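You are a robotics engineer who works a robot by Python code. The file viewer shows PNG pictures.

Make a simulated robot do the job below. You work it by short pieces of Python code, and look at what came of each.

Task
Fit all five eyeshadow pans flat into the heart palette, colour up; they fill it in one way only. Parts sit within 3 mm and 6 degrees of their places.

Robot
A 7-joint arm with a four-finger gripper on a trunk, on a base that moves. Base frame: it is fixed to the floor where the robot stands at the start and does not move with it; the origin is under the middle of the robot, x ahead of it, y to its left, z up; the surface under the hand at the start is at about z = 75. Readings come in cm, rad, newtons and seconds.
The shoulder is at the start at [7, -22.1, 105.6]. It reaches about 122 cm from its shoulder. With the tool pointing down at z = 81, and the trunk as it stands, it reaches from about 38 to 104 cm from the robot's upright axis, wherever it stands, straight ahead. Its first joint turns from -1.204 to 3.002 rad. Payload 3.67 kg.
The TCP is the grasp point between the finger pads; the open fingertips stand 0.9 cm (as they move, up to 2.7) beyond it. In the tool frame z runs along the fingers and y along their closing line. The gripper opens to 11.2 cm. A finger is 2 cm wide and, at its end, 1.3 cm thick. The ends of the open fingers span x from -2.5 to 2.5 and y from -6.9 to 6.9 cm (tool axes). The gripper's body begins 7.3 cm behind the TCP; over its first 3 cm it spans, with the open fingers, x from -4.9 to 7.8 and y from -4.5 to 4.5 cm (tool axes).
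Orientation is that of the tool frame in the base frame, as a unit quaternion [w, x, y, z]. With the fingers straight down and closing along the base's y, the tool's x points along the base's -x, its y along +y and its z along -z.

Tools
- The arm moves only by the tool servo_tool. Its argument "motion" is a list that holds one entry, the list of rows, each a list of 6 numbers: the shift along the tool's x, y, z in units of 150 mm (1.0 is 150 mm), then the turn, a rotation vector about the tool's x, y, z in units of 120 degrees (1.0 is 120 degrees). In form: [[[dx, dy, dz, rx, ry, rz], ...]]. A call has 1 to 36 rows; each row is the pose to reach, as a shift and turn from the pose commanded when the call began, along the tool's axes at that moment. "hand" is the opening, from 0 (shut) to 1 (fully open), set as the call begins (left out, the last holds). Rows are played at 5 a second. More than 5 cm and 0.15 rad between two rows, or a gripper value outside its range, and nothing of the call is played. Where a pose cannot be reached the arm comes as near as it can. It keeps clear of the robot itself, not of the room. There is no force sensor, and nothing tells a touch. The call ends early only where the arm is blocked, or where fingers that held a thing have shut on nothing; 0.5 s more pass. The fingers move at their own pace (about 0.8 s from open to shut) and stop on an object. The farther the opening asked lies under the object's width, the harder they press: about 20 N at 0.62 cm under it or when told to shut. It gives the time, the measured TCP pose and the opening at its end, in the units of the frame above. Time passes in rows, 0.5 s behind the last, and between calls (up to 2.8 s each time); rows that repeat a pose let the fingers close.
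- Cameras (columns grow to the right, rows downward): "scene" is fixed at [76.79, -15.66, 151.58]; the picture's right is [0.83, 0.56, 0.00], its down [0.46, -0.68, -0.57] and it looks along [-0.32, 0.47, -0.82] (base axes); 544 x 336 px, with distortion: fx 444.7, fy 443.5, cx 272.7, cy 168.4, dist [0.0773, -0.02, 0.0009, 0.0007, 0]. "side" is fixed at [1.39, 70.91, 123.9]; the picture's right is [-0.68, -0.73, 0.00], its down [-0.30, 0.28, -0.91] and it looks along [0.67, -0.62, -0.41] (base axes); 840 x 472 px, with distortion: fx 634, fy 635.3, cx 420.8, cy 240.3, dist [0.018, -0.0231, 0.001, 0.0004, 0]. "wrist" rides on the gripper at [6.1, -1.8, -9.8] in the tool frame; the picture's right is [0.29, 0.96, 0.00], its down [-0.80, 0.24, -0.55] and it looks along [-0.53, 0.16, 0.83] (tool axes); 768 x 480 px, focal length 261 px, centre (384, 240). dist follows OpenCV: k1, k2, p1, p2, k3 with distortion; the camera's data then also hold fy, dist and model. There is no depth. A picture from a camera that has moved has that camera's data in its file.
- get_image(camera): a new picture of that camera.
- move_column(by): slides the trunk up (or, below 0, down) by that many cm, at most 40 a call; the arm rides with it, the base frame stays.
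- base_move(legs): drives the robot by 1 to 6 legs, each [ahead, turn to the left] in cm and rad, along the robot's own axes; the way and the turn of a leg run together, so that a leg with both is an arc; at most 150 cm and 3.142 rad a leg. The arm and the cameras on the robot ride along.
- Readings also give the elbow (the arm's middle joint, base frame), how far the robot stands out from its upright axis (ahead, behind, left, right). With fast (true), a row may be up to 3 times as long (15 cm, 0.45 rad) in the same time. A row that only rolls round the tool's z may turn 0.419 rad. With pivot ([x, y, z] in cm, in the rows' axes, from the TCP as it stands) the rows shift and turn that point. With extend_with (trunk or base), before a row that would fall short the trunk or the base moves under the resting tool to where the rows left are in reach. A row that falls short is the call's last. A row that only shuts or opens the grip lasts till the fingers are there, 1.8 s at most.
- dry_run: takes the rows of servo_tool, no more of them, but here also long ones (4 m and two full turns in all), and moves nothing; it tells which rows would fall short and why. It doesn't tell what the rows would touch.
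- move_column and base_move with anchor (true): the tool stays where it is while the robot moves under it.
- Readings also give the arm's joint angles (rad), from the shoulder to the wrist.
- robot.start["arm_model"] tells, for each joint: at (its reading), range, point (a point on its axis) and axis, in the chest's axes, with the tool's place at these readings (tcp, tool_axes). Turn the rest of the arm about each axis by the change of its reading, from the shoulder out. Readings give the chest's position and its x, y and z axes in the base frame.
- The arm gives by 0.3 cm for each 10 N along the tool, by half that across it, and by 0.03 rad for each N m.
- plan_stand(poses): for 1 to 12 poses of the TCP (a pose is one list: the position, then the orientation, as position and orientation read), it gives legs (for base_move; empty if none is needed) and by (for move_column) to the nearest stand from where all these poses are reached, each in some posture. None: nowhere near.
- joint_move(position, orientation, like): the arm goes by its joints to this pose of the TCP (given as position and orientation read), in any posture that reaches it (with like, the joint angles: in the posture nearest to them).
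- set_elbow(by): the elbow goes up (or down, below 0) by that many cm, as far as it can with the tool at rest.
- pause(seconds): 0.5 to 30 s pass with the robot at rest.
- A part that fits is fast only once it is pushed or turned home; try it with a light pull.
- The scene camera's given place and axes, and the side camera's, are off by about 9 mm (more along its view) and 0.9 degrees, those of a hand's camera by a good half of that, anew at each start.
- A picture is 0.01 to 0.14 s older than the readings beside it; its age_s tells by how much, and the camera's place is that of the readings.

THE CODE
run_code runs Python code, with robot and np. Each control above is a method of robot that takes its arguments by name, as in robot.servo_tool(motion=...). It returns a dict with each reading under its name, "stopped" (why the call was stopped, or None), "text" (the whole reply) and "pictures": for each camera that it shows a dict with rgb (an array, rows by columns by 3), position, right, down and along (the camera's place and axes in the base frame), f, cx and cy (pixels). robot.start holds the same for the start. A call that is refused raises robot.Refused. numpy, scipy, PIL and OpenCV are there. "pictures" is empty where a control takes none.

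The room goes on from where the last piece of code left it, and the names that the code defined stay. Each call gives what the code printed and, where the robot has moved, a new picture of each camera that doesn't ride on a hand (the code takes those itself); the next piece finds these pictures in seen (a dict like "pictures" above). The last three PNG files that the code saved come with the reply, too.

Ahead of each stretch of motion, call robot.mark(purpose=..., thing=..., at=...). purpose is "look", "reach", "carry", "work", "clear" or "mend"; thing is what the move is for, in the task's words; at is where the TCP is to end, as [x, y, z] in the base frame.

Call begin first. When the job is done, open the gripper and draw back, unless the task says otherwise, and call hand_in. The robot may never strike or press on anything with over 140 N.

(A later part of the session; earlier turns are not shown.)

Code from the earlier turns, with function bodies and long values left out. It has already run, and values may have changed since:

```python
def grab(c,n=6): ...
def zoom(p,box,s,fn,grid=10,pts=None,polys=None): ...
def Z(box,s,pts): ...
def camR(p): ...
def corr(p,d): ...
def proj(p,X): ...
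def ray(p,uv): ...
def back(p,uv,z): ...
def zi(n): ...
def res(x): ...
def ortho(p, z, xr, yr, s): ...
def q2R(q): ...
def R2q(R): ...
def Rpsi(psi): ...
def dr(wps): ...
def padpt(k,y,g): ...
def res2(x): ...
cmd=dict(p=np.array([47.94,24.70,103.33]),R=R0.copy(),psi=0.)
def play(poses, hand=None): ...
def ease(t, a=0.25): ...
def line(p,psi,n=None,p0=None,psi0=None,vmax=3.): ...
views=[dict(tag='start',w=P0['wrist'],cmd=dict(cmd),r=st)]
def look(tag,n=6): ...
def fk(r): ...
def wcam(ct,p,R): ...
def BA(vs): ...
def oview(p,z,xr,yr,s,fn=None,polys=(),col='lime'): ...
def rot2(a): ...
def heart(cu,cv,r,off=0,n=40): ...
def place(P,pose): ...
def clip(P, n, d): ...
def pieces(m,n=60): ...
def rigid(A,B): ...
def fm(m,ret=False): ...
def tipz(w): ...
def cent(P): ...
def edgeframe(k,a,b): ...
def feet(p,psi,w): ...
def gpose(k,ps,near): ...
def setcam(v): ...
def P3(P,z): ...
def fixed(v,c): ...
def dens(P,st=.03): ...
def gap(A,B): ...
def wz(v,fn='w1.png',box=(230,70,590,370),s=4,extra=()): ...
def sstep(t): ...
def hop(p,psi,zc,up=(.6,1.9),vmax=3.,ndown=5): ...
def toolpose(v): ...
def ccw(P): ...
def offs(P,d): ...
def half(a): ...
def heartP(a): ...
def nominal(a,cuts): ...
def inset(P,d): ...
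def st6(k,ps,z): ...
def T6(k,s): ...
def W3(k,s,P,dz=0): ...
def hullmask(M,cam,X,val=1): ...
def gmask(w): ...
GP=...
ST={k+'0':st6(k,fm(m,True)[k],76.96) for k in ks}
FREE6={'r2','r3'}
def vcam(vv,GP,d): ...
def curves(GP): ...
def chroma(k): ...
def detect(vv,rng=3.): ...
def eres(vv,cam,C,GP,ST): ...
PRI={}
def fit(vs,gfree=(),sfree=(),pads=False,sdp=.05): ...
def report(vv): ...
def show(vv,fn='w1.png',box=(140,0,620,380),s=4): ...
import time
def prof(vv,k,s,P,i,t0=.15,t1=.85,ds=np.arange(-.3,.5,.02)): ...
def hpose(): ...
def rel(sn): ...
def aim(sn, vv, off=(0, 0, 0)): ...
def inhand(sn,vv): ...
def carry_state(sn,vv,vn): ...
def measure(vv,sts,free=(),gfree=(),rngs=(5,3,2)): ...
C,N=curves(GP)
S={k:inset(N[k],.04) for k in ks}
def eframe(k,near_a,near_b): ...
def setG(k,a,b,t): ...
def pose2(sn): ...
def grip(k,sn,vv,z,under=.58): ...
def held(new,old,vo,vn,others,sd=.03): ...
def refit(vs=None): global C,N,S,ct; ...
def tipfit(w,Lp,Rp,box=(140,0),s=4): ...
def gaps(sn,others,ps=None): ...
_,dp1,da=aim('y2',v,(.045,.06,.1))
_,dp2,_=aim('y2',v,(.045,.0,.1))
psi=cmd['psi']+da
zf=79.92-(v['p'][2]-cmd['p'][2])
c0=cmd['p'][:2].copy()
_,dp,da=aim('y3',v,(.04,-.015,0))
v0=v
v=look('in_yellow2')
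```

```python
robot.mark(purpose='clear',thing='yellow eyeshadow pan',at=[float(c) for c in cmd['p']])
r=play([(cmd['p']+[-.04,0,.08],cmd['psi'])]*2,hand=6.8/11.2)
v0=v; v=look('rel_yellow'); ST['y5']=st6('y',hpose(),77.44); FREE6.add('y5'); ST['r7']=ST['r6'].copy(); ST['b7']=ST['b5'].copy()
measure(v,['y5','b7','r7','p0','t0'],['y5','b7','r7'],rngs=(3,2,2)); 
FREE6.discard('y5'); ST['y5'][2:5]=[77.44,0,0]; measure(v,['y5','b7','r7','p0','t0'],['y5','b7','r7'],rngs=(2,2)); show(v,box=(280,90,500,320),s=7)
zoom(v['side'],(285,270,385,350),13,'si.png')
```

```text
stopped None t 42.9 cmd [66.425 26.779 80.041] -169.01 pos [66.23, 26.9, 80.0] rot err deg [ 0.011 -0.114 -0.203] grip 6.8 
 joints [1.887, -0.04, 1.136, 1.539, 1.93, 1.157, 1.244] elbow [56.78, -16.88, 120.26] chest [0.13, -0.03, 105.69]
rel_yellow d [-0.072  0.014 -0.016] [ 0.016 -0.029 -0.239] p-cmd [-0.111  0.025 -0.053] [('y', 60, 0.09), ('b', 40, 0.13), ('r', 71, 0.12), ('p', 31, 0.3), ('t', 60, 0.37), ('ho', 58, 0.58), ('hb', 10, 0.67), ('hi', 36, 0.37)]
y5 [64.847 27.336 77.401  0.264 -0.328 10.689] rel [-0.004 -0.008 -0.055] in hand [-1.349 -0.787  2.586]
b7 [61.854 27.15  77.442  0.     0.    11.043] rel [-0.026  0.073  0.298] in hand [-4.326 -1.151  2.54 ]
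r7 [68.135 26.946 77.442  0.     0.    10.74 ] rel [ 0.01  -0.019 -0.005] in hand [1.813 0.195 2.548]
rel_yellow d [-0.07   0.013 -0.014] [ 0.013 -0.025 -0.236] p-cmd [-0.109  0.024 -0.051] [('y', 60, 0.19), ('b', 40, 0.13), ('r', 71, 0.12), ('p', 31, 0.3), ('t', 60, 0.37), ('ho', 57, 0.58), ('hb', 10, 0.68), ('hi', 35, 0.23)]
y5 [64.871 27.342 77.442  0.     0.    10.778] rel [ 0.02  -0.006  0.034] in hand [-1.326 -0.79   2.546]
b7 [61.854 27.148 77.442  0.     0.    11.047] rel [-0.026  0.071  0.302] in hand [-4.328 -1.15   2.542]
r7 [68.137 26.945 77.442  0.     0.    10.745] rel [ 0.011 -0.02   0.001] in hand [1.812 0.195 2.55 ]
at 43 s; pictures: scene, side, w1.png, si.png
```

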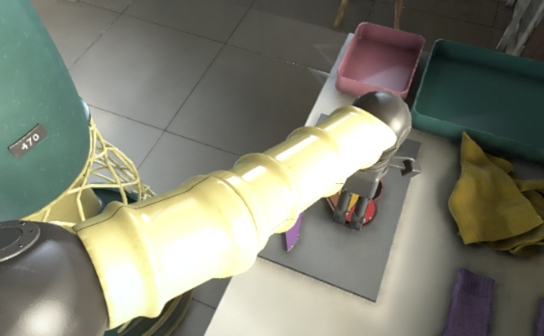

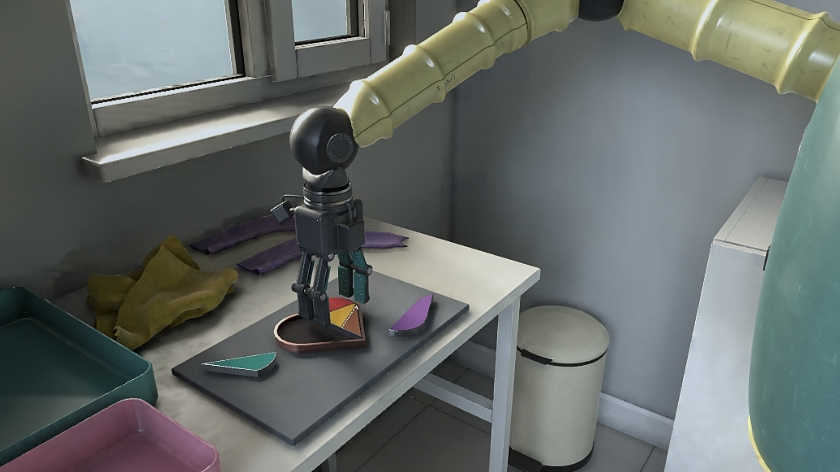

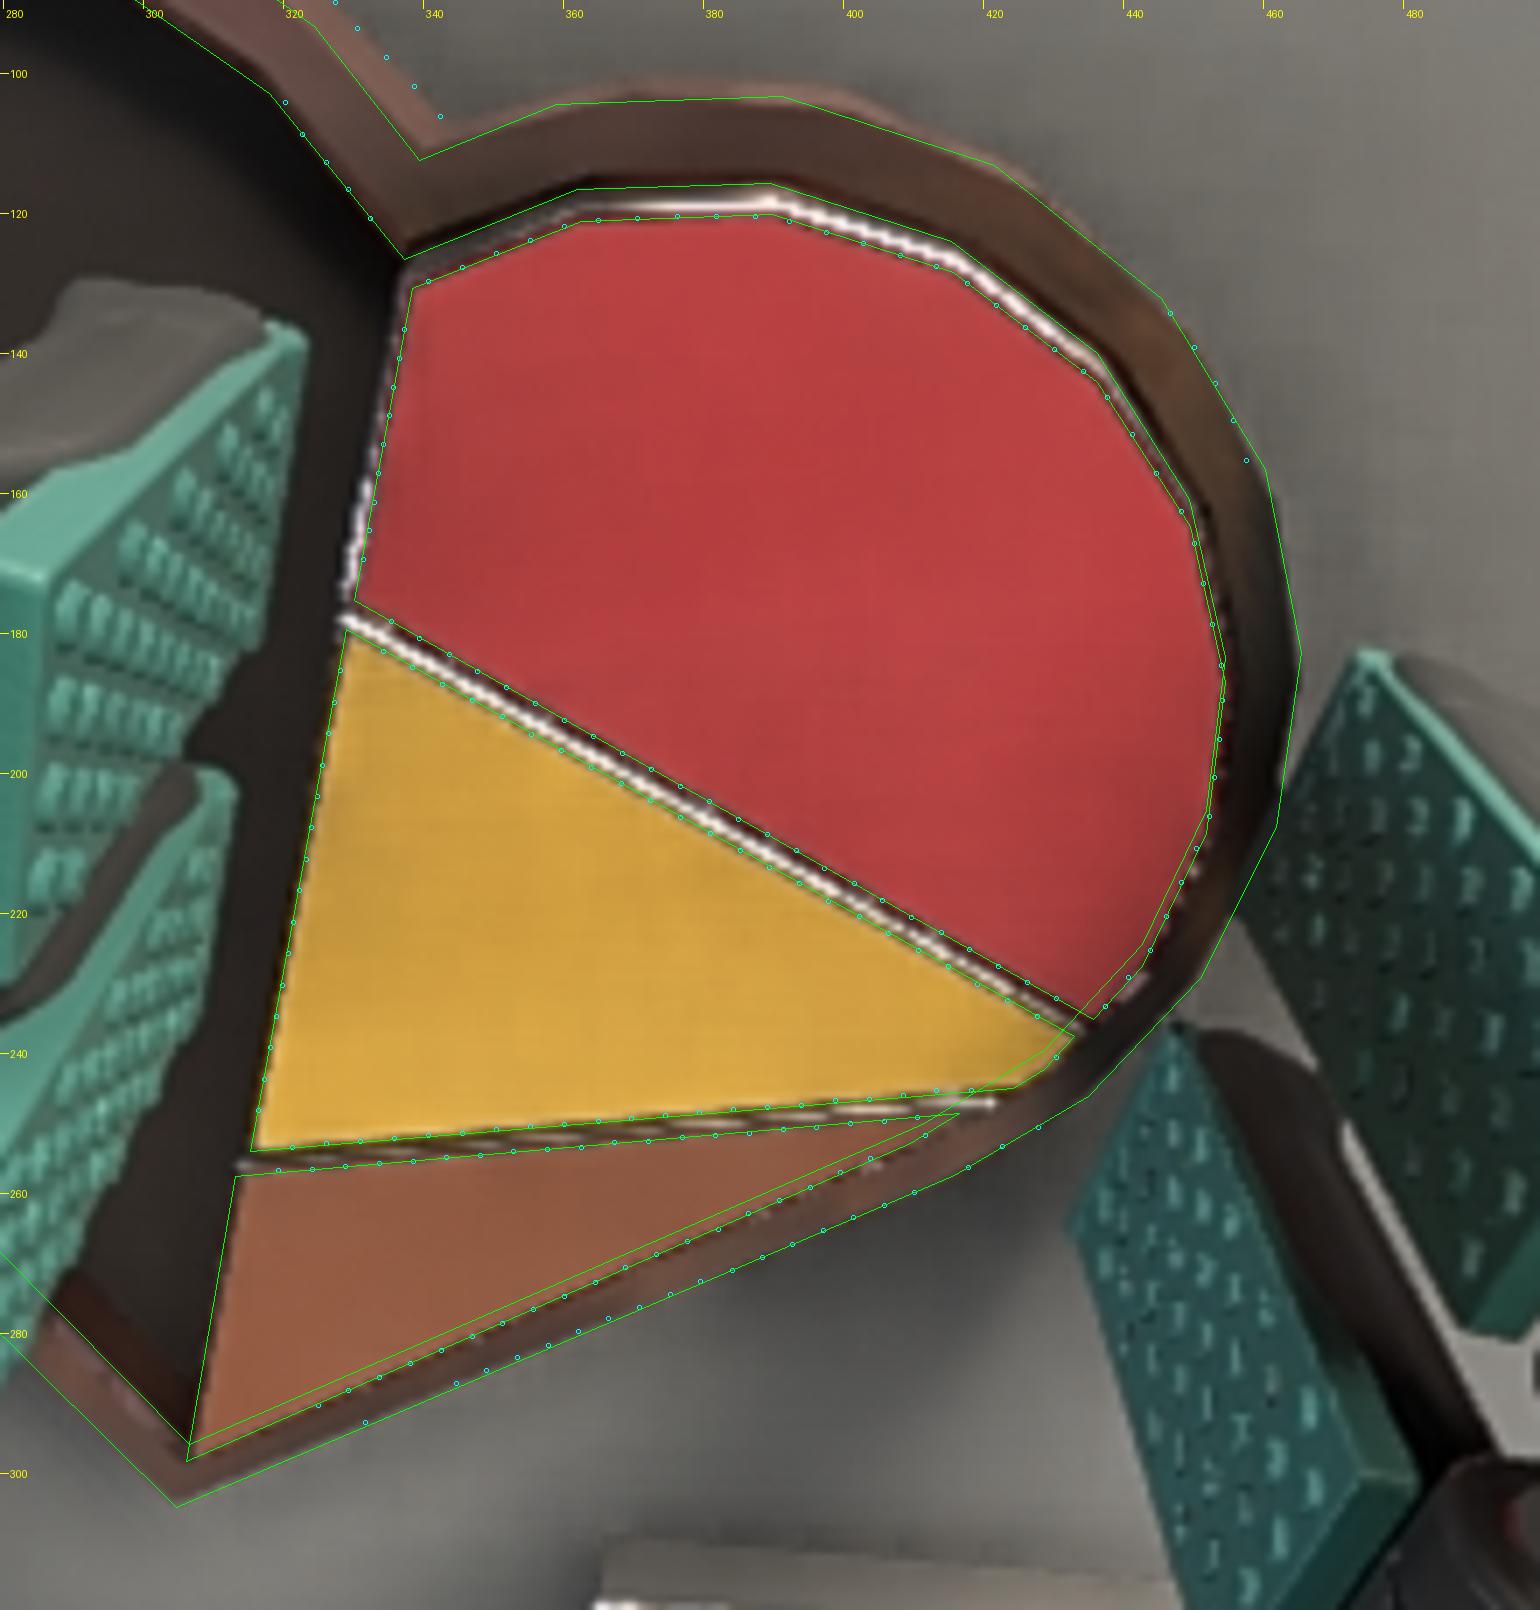

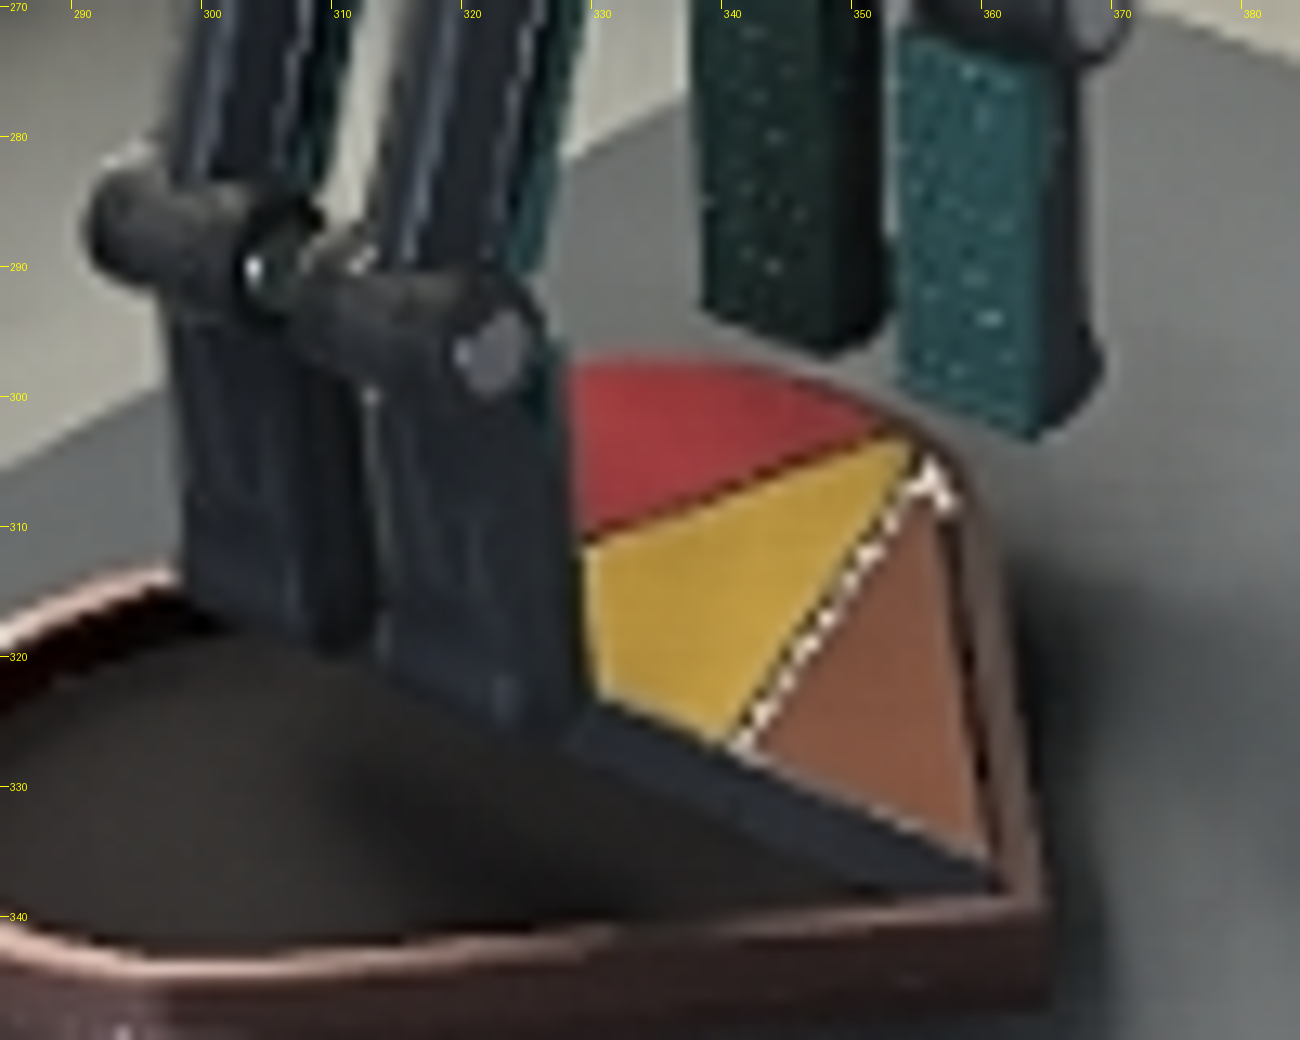

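```python
setG('p','p1','p2',6.65)
gp,gpsi=gpose('p',pose2('p0'),-69); pp,ppsi=gpose('p',hpose(),gpsi-72); print(gp,gpsi,pp,ppsi)
gh=min(gap(f,place(C['ho'][0],hpose())) for f in feet(gp,gpsi,4.5)); print('gap heart',gh, 'gap yellow at place',min(gap(f,place(S['y'],pose2('y5'))) for f in feet(pp,ppsi,4.4))); assert gh>.4
robot.mark(purpose='reach',thing='purple eyeshadow pan',at=[float(gp[0]),float(gp[1]),79.15])
r=play(hop([gp[0],gp[1],80.3],gpsi,82.3,up=(.6,1.5)))
v=look('low_purple'); measure(v,['p0','y5','b7','r7','t0'],['p0','b7']); show(v)
```

```text
p edge 9.28930366367706 tops (along,h) [(np.float64(5.68), np.float64(3.62)), (np.float64(4.54), np.float64(3.45)), (np.float64(6.81), np.float64(3.43))] com 4.201641337110404
[57.11  20.898] -69.6456228532533 [65.235 34.474] -141.67195696959556
gap heart 2.0037898849554665 gap yellow at place 0.46324753606814434
stopped None t 46.8 cmd [57.11  20.898 80.3  ] -69.65 pos [57.02, 20.9, 80.22] rot err deg [0.225 0.123 0.009] grip 6.8 
 joints [1.833, 0.117, 1.248, 1.852, 1.752, 1.223, -0.264] elbow [57.47, -24.81, 118.16] chest [0.12, -0.04, 105.69]
low_purple d [-0.06  -0.003 -0.004] [ 0.004 -0.008  0.02 ] p-cmd [-0.082 -0.053 -0.049] [('p', 71, 0.19), ('y', 57, 0.66), ('b', 59, 0.36), ('r', 46, 0.49), ('ho', 10, 0.74), ('hb', 7, 3.1), ('hi', 40, 0.37)]
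p0 [58.255 18.764 76.911  0.     0.    82.828] rel [ -7.826 -12.706  72.084] in hand [-2.392  0.434  3.329]
b7 [61.888 27.099 77.442  0.     0.    11.13 ] rel [-0.001  0.016  0.385] in hand [4.18  6.72  2.827]
at 47 s; pictures: scene, side, w1.png
```

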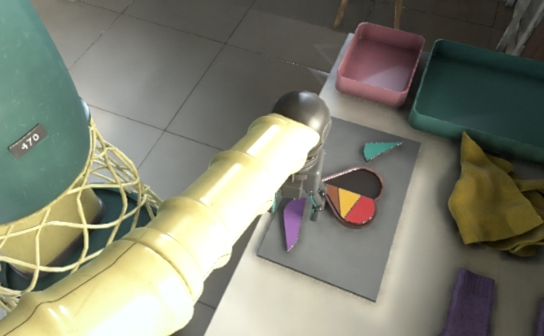

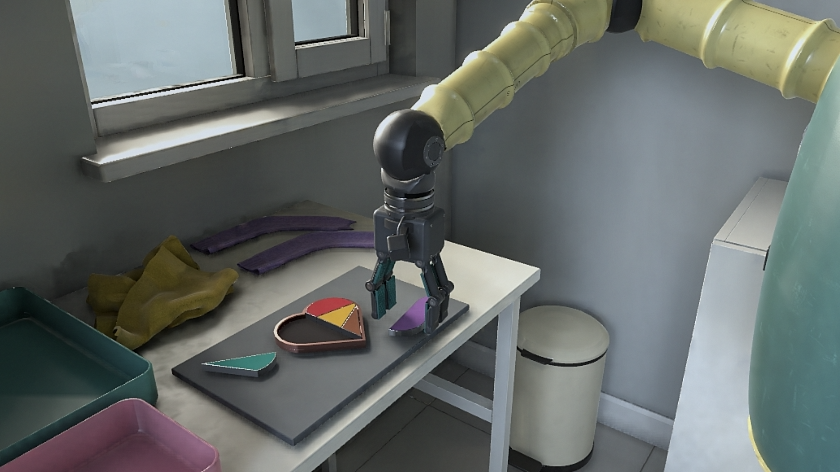

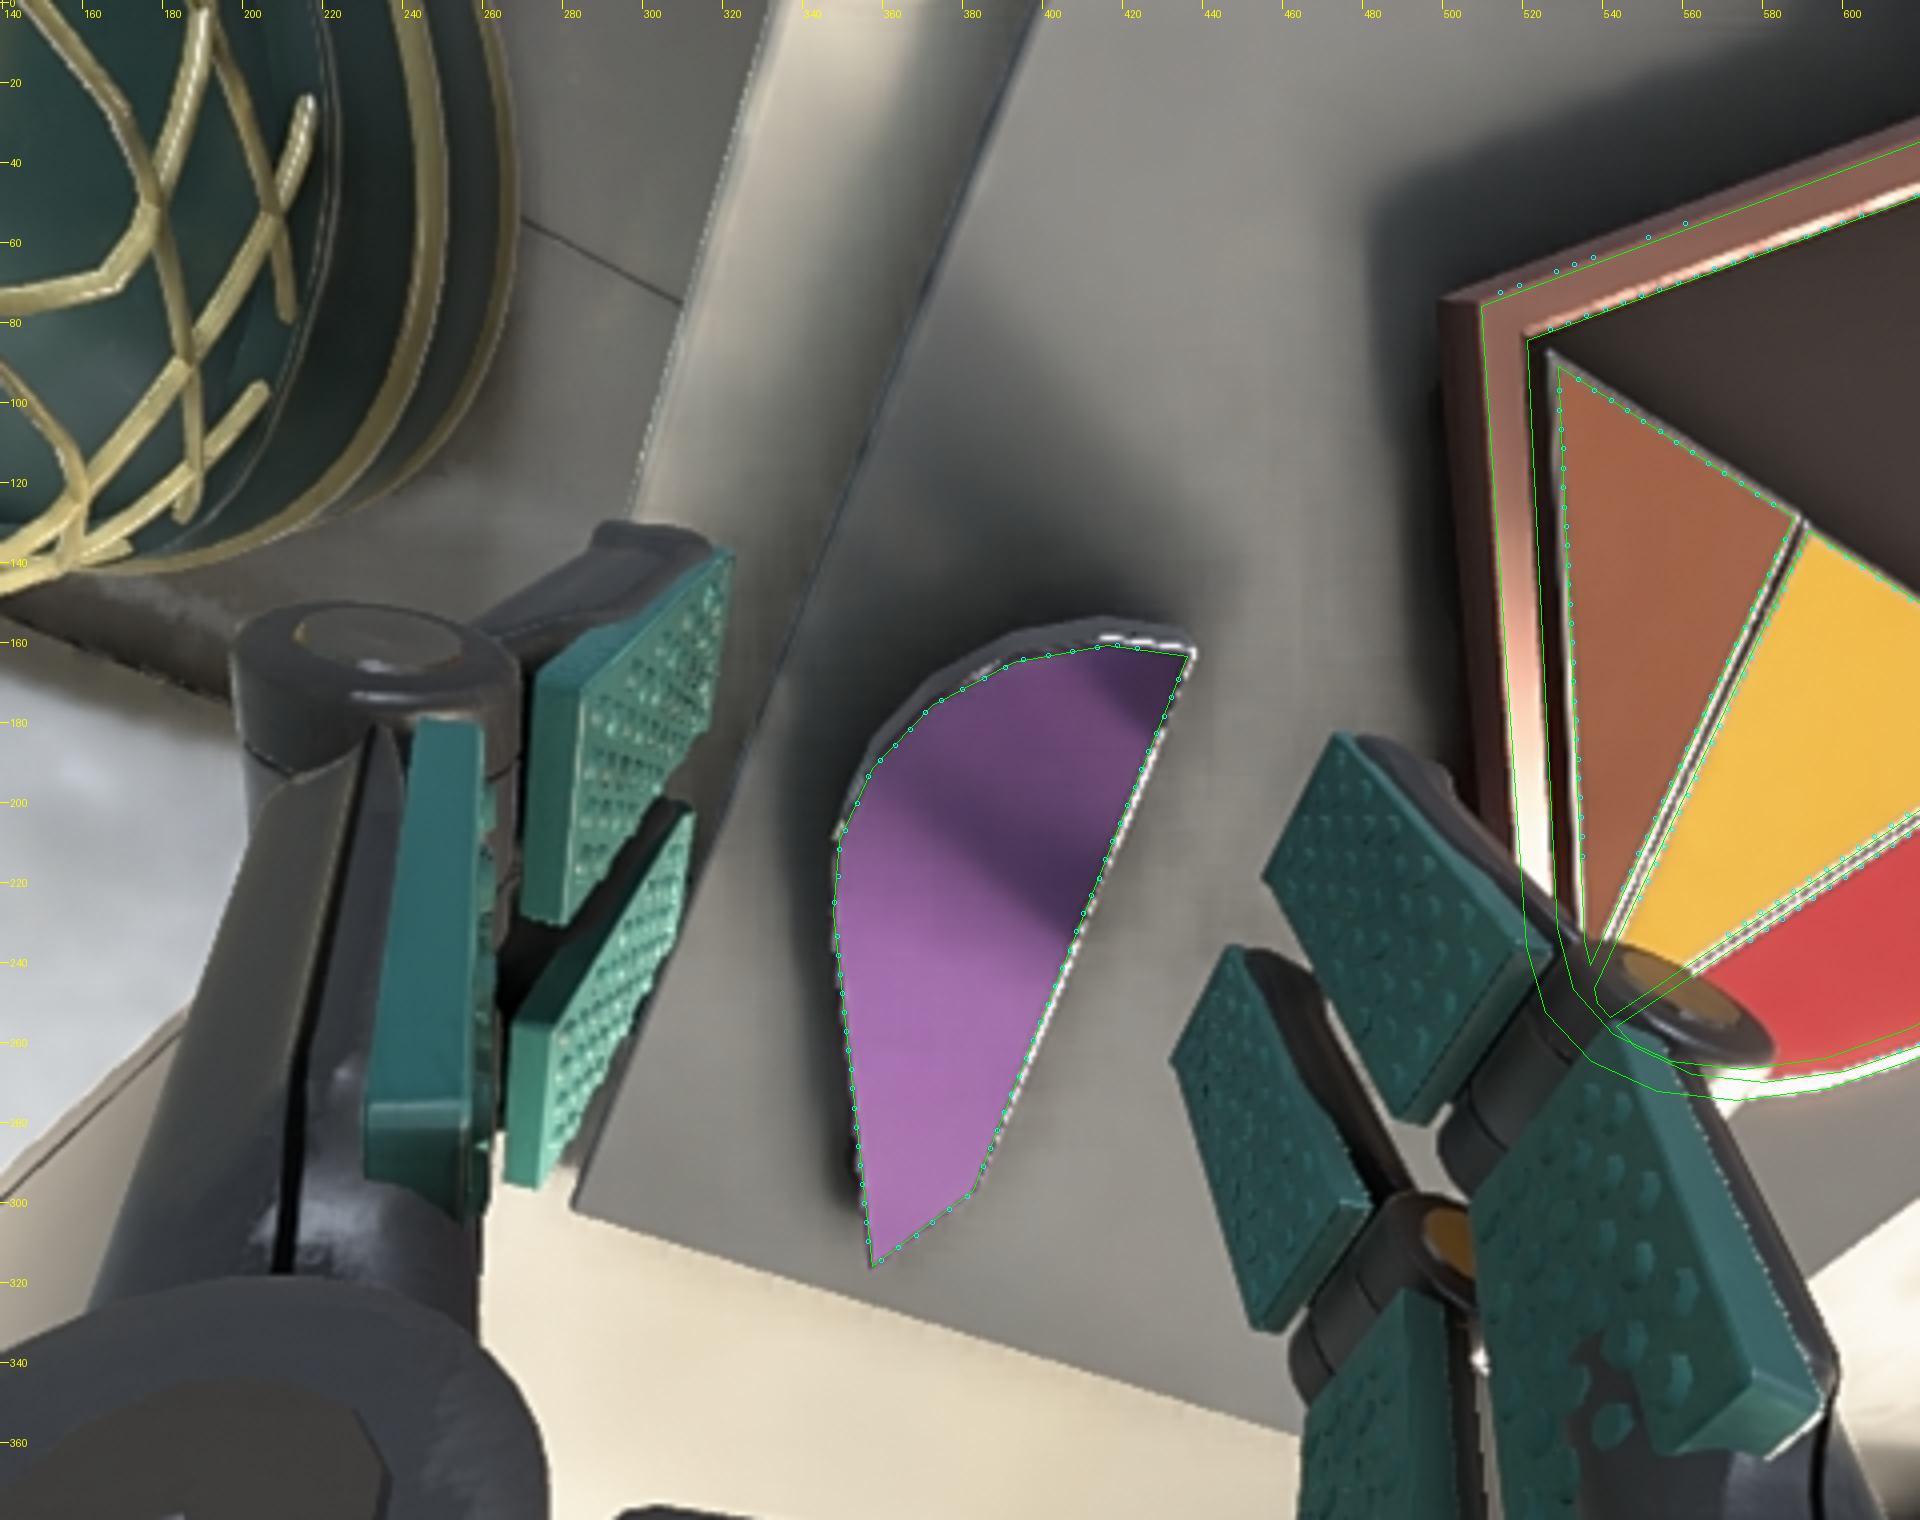

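```python
zg=GP['zt'][0]-.38+tipz(3.62)-.02; print(zg)
r=grip('p','p0',v,zg,under=.62)
v=look('grip_purple'); ST['p1']=ST['p0'].copy(); FREE6.add('p1'); PRI['p1']=(GP['zt'][0],.03)
measure(v,['p1','y5','b7','r7','t0'],['p1']); show(v,box=(250,0,768,380))
t0=time.time(); refit(); print(time.time()-t0)
for q in views[-6:]: report(q)
for s_ in('y5','b5','b7','r7'): print(s_,rel(s_))
print(ST['p1'],inhand('p1',v)[1])
```

```text
79.18205342678485
stopped None t 47.7 cmd [57.141 20.924 79.216] -69.41 pos [56.97, 20.95, 79.07] rot err deg [ 0.13   0.188 -0.226] grip 4.43 
 joints [1.82, 0.112, 1.237, 1.85, 1.74, 1.213, -0.258] elbow [57.86, -24.67, 117.42] chest [0.13, -0.03, 105.69]
stopped None t 48.3 cmd [57.141 20.924 79.216] -69.41 pos [56.98, 20.94, 79.05] rot err deg [0.13  0.188 0.187] grip 3.62 
 joints [1.82, 0.112, 1.237, 1.85, 1.74, 1.213, -0.269] elbow [57.78, -24.6, 117.07] chest [0.13, -0.03, 105.69]
grip_purple d [-0.017  0.031 -0.102] [-0.112 -0.428  0.006] p-cmd [-0.085  0.034 -0.203] [('p', 30, 0.17), ('y', 73, 0.78), ('b', 69, 0.58), ('r', 67, 0.48), ('ho', 5, 1.03), ('hb', 44, 0.45), ('hi', 52, 0.18)]
p1 [58.251 18.774 76.903 -0.536  0.858 83.227] rel [ -7.829 -12.696  72.482] in hand [-2.465  0.336  2.112]
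{'he': array([-0.091,  0.116,  0.889,  0.01 , -0.001,  0.008]), 'f': array([261.929]), 'a': array([7.415]), 'cuts': array([  2.868,  27.791,   3.621,  68.088,   8.343, 105.851]), 'ci': array([0.113]), 'g': array([0.002]), 'W': array([0.481]), 'zt': array([76.928]), 'h': array([58.37 , 28.367, 77.166,  0.   ,  0.   , 10.696]), 'hh': array([1.222]), 'zp': array([77.435])}
36.45257639884949
over_yellow d [-0.01   0.025 -0.032] [ 0.005 -0.004 -0.034] p-cmd [ 0.022 -0.07  -0.083] [('y', 45, 0.08), ('r', 52, 0.19), ('b', 8, 0.14), ('p', 26, 0.13), ('t', 69, 0.18), ('ho', 56, 0.46), ('hb', 10, 0.57), ('hi', 41, 0.18)]
in_yellow d [ 0.006 -0.009  0.012] [ 0.015 -0.023 -0.011] p-cmd [-0.083  0.007  0.019] [('y', 45, 0.07), ('r', 37, 0.1), ('b', 13, 0.14), ('p', 27, 0.21), ('t', 62, 0.18), ('ho', 63, 0.51), ('hb', 10, 0.63), ('hi', 47, 0.32)]
in_yellow2 d [-0.018 -0.002  0.013] [ 0.009 -0.02  -0.003] p-cmd [-0.137  0.055  0.076] [('y', 45, 0.07), ('r', 35, 0.16), ('b', 14, 0.23), ('p', 27, 0.21), ('t', 61, 0.18), ('ho', 61, 0.53), ('hb', 10, 0.65), ('hi', 48, 0.25)]
rel_yellow d [-0.024  0.012  0.016] [ 0.005 -0.003 -0.029] p-cmd [-0.063  0.022 -0.021] [('y', 60, 0.17), ('b', 41, 0.15), ('r', 71, 0.19), ('p', 31, 0.12), ('t', 60, 0.22), ('ho', 60, 0.56), ('hb', 10, 0.72), ('hi', 36, 0.4)]
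low_purple d [-0.008  0.001 -0.035] [-0.084 -0.149  0.131] p-cmd [-0.03  -0.048 -0.08 ] [('p', 71, 0.18), ('y', 57, 0.42), ('b', 60, 0.32), ('r', 46, 0.45), ('ho', 10, 0.82), ('hb', 20, 0.49), ('hi', 38, 0.25)]
grip_purple d [-0.021  0.018 -0.033] [-0.175 -0.291  0.049] p-cmd [-0.089  0.021 -0.134] [('p', 30, 0.11), ('y', 73, 0.42), ('b', 69, 0.41), ('r', 67, 0.44), ('ho', 4, 1.07), ('hb', 44, 0.36), ('hi', 52, 0.23)]
y5 [ 0.035 -0.021  0.324]
b5 [0.02  0.013 0.568]
b7 [0.009 0.007 0.53 ]
r7 [ 0.036 -0.022  0.25 ]
[58.266 18.734 76.908 -0.7    0.232 83.032] [-2.498  0.349  2.175]
at 48 s; pictures: scene, side
```

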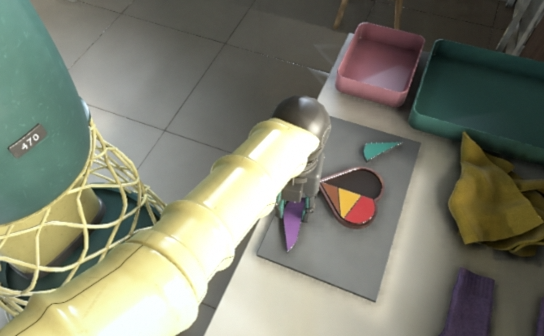

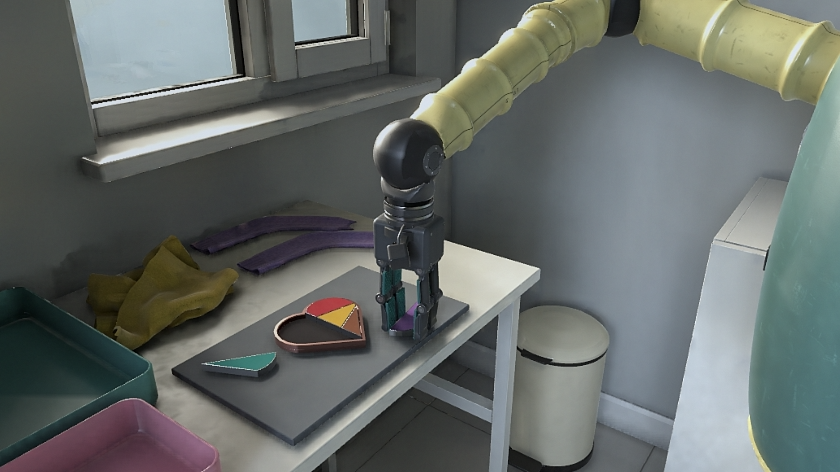

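```python
pn,dp,da=aim('p1',v,(.04,.04,0)); print(pn,da)
robot.mark(purpose='carry',thing='purple eyeshadow pan',at=[float(pn[0]),float(pn[1]),79.95])
r=play(hop([pn[0],pn[1],80.9],cmd['psi']+da,82.6,up=(.7,2.1)))
vg=v; v=look('over_purple')
held('p2','p1',vg,v,['r7','b7','y5','t0']); show(v)
print(gaps('p2',['b7','y5']))
zoom(v['side'],(255,280,385,370),11,'si.png')
```

```text
[65.349 34.579] -72.33575918389896
stopped None t 51.4 cmd [65.349 34.579 80.9  ] -141.75 pos [65.29, 34.51, 80.75] rot err deg [ 0.     0.    -0.079] grip 3.65 
 joints [1.847, -0.164, 1.196, 1.398, 1.934, 1.22, 0.775] elbow [56.12, -10.24, 118.33] chest [0.14, 0.0, 105.69]
over_purple d [-0.016  0.009 -0.108] [-0.003 -0.014  0.019] p-cmd [-0.013 -0.026 -0.167] [('p', 35, 0.11), ('b', 6, 1.25), ('y', 2, 0.83), ('t', 64, 0.16), ('ho', 1, 0.93), ('hb', 19, 0.32), ('hi', 1, 0.15)]
p2 [63.594 32.739 78.555 -0.229  0.466 10.629] rel [ 0.021  0.032 -0.067] in hand [-2.491  0.352  2.177] was [-2.498  0.349  2.175]
{'b7': 0.112, 'y5': 0.519, 'rim': 0.005}
at 51 s; pictures: scene, side, w1.png, si.png
```

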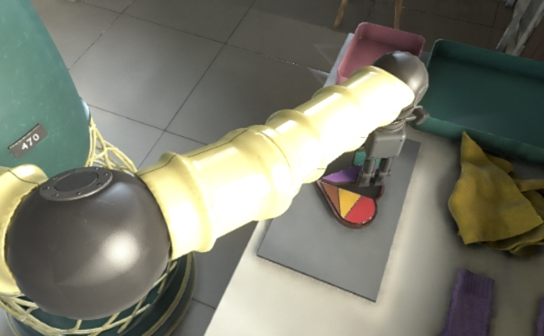

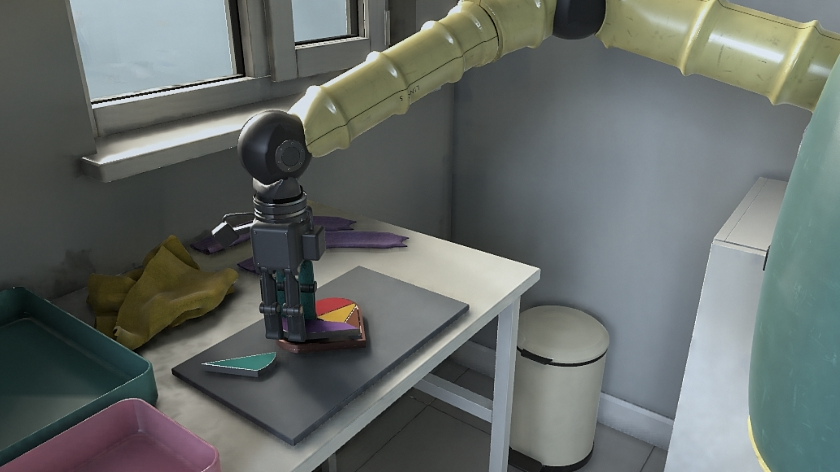

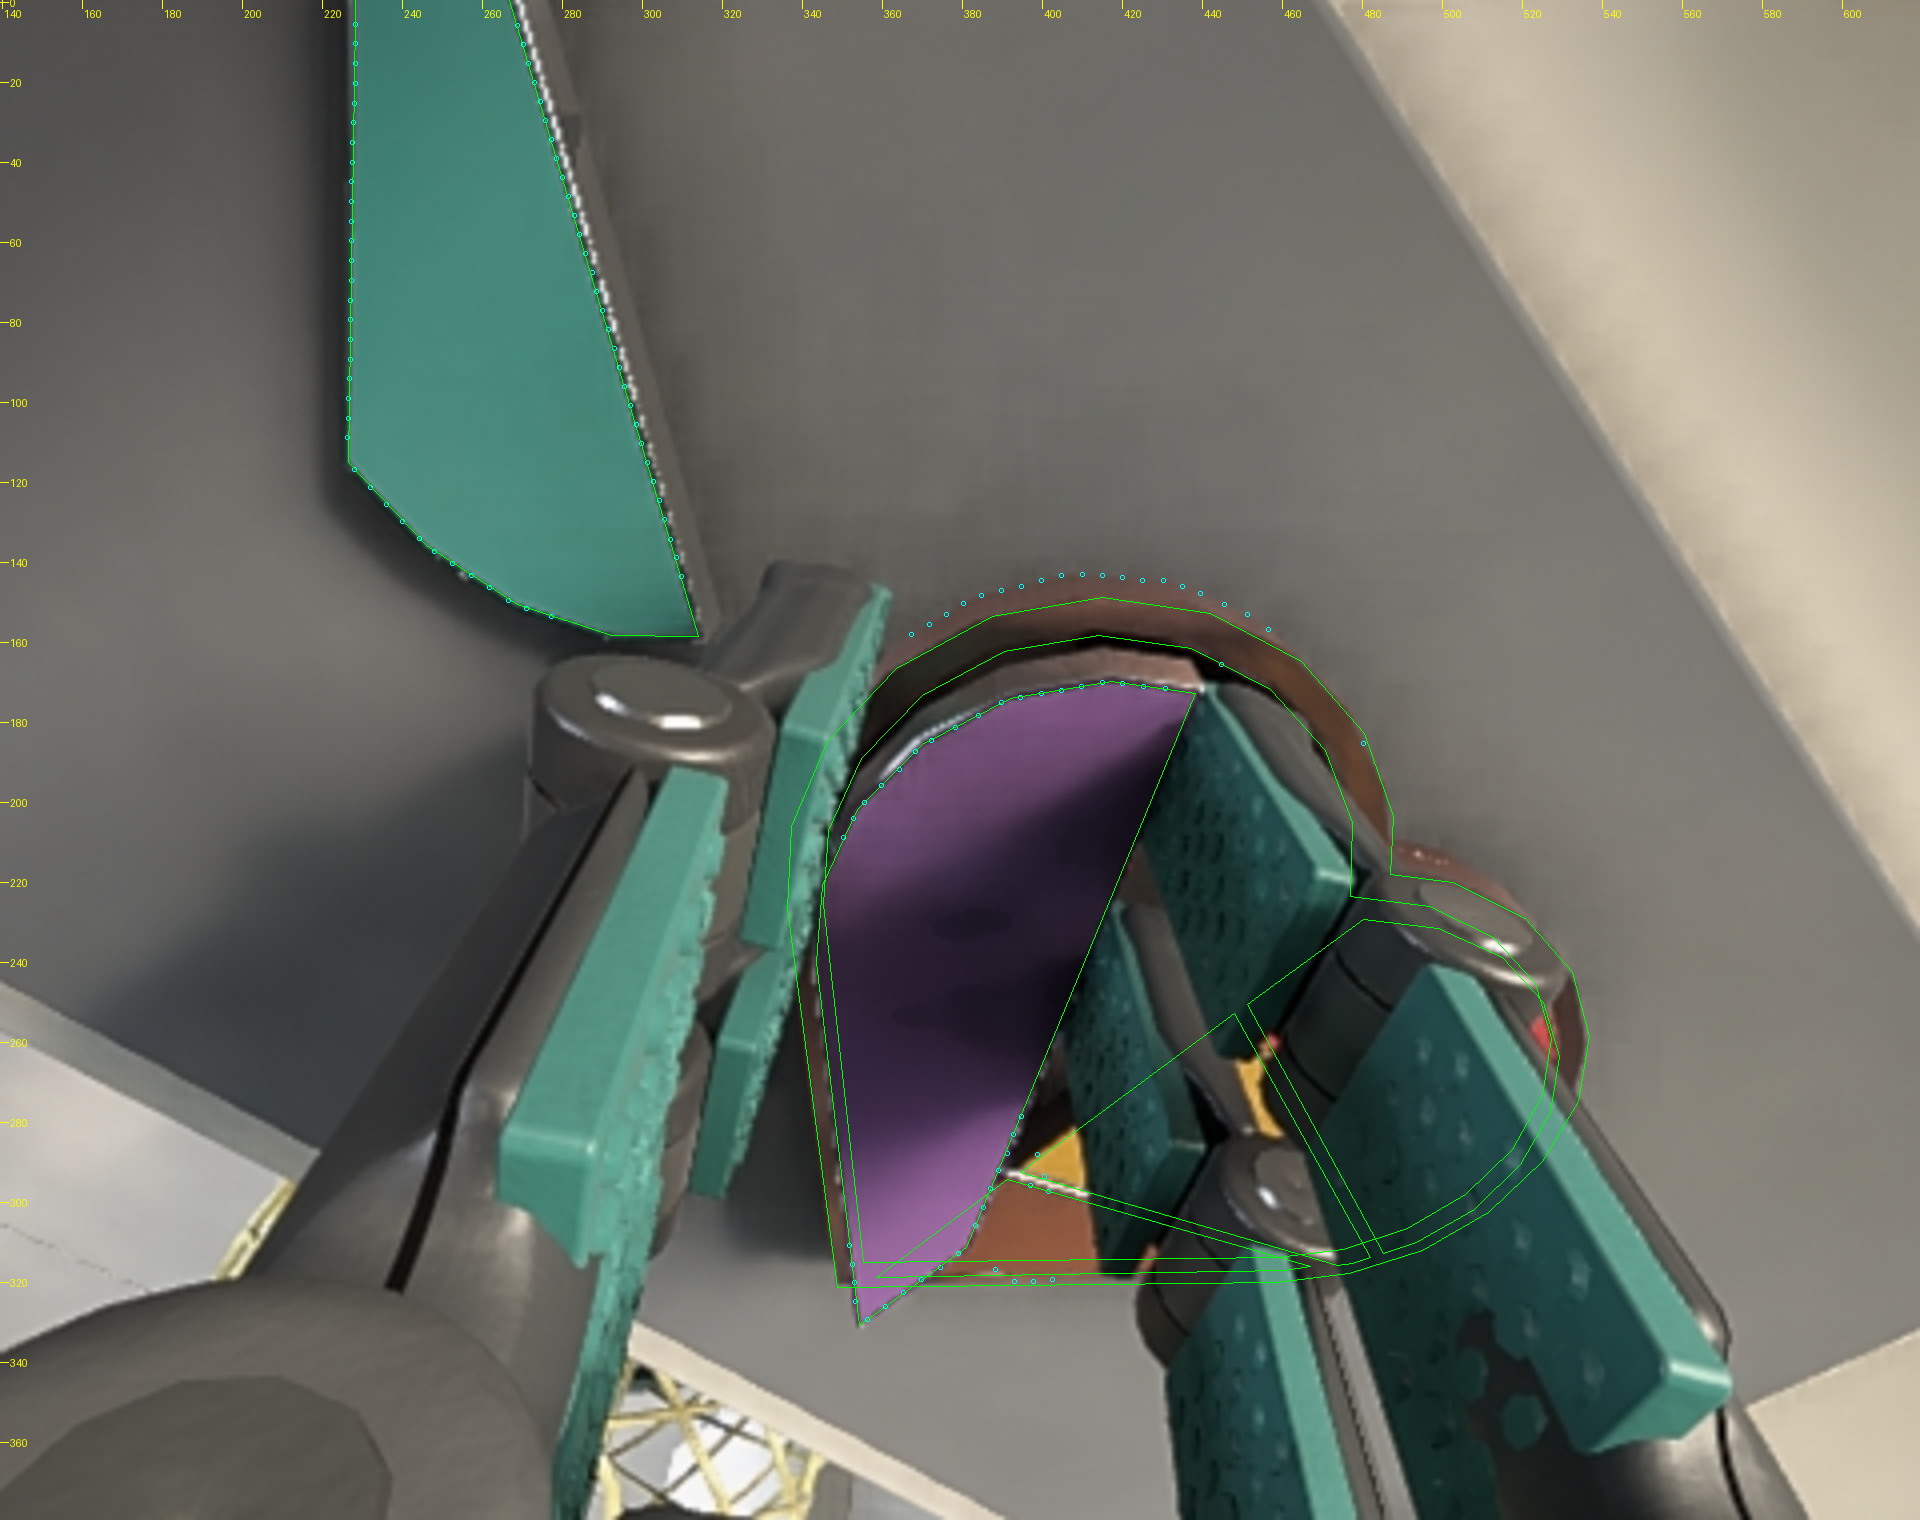

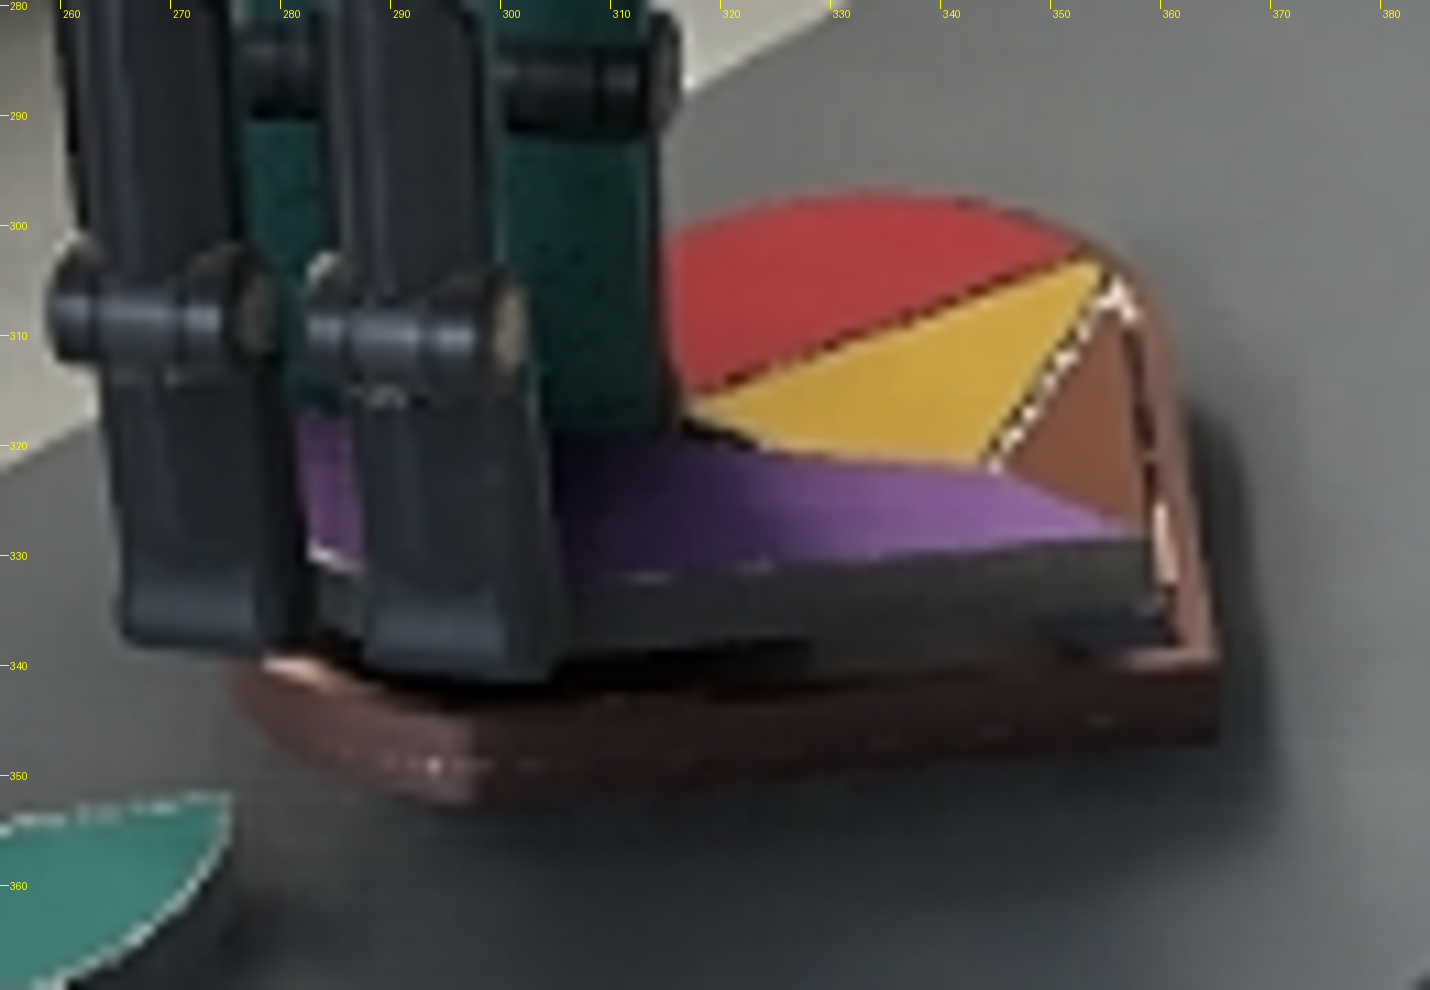

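```python
_,dp,da=aim('p2',v,(0.0,.025,0)); zf=79.95+.10; print(dp,zf)
c0=cmd['p'][:2]+dp
r=play([(np.r_[c0,z],cmd['psi']) for z in(80.72,80.54,80.36,80.2,zf)])
v0=v; v=look('in_purple'); held('p3','p2',v0,v,['r7','b7','y5','t0']); show(v,box=(290,120,550,340),s=6); print(gaps('p3',['b7','y5']))
zoom(v['side'],(255,280,385,370),11,'si.png')
```

```text
[-0.022 -0.009] 80.05
stopped None t 52.6 cmd [65.327 34.57  80.05 ] -141.75 pos [65.38, 34.47, 80.19] rot err deg [ 0.     0.    -0.079] grip 3.65 
 joints [1.84, -0.168, 1.189, 1.395, 1.929, 1.215, 0.775] elbow [56.27, -10.26, 118.24] chest [0.11, -0.04, 105.69]
in_purple d [-0.018  0.039 -0.055] [ 0.013 -0.017  0.027] p-cmd [ 0.016 -0.019  0.009] [('p', 37, 0.11), ('b', 10, 0.7), ('y', 2, 1.16), ('t', 66, 0.1), ('ho', 1, 1.62), ('hb', 19, 0.32)]
p3 [63.602 32.736 77.881  0.029  0.61  10.739] rel [0.029 0.027 0.043] in hand [-2.493  0.352  2.174] was [-2.491  0.352  2.177]
{'b7': 0.101, 'y5': 0.504, 'rim': 0.001}
at 53 s; pictures: scene, side, w1.png, si.png
```

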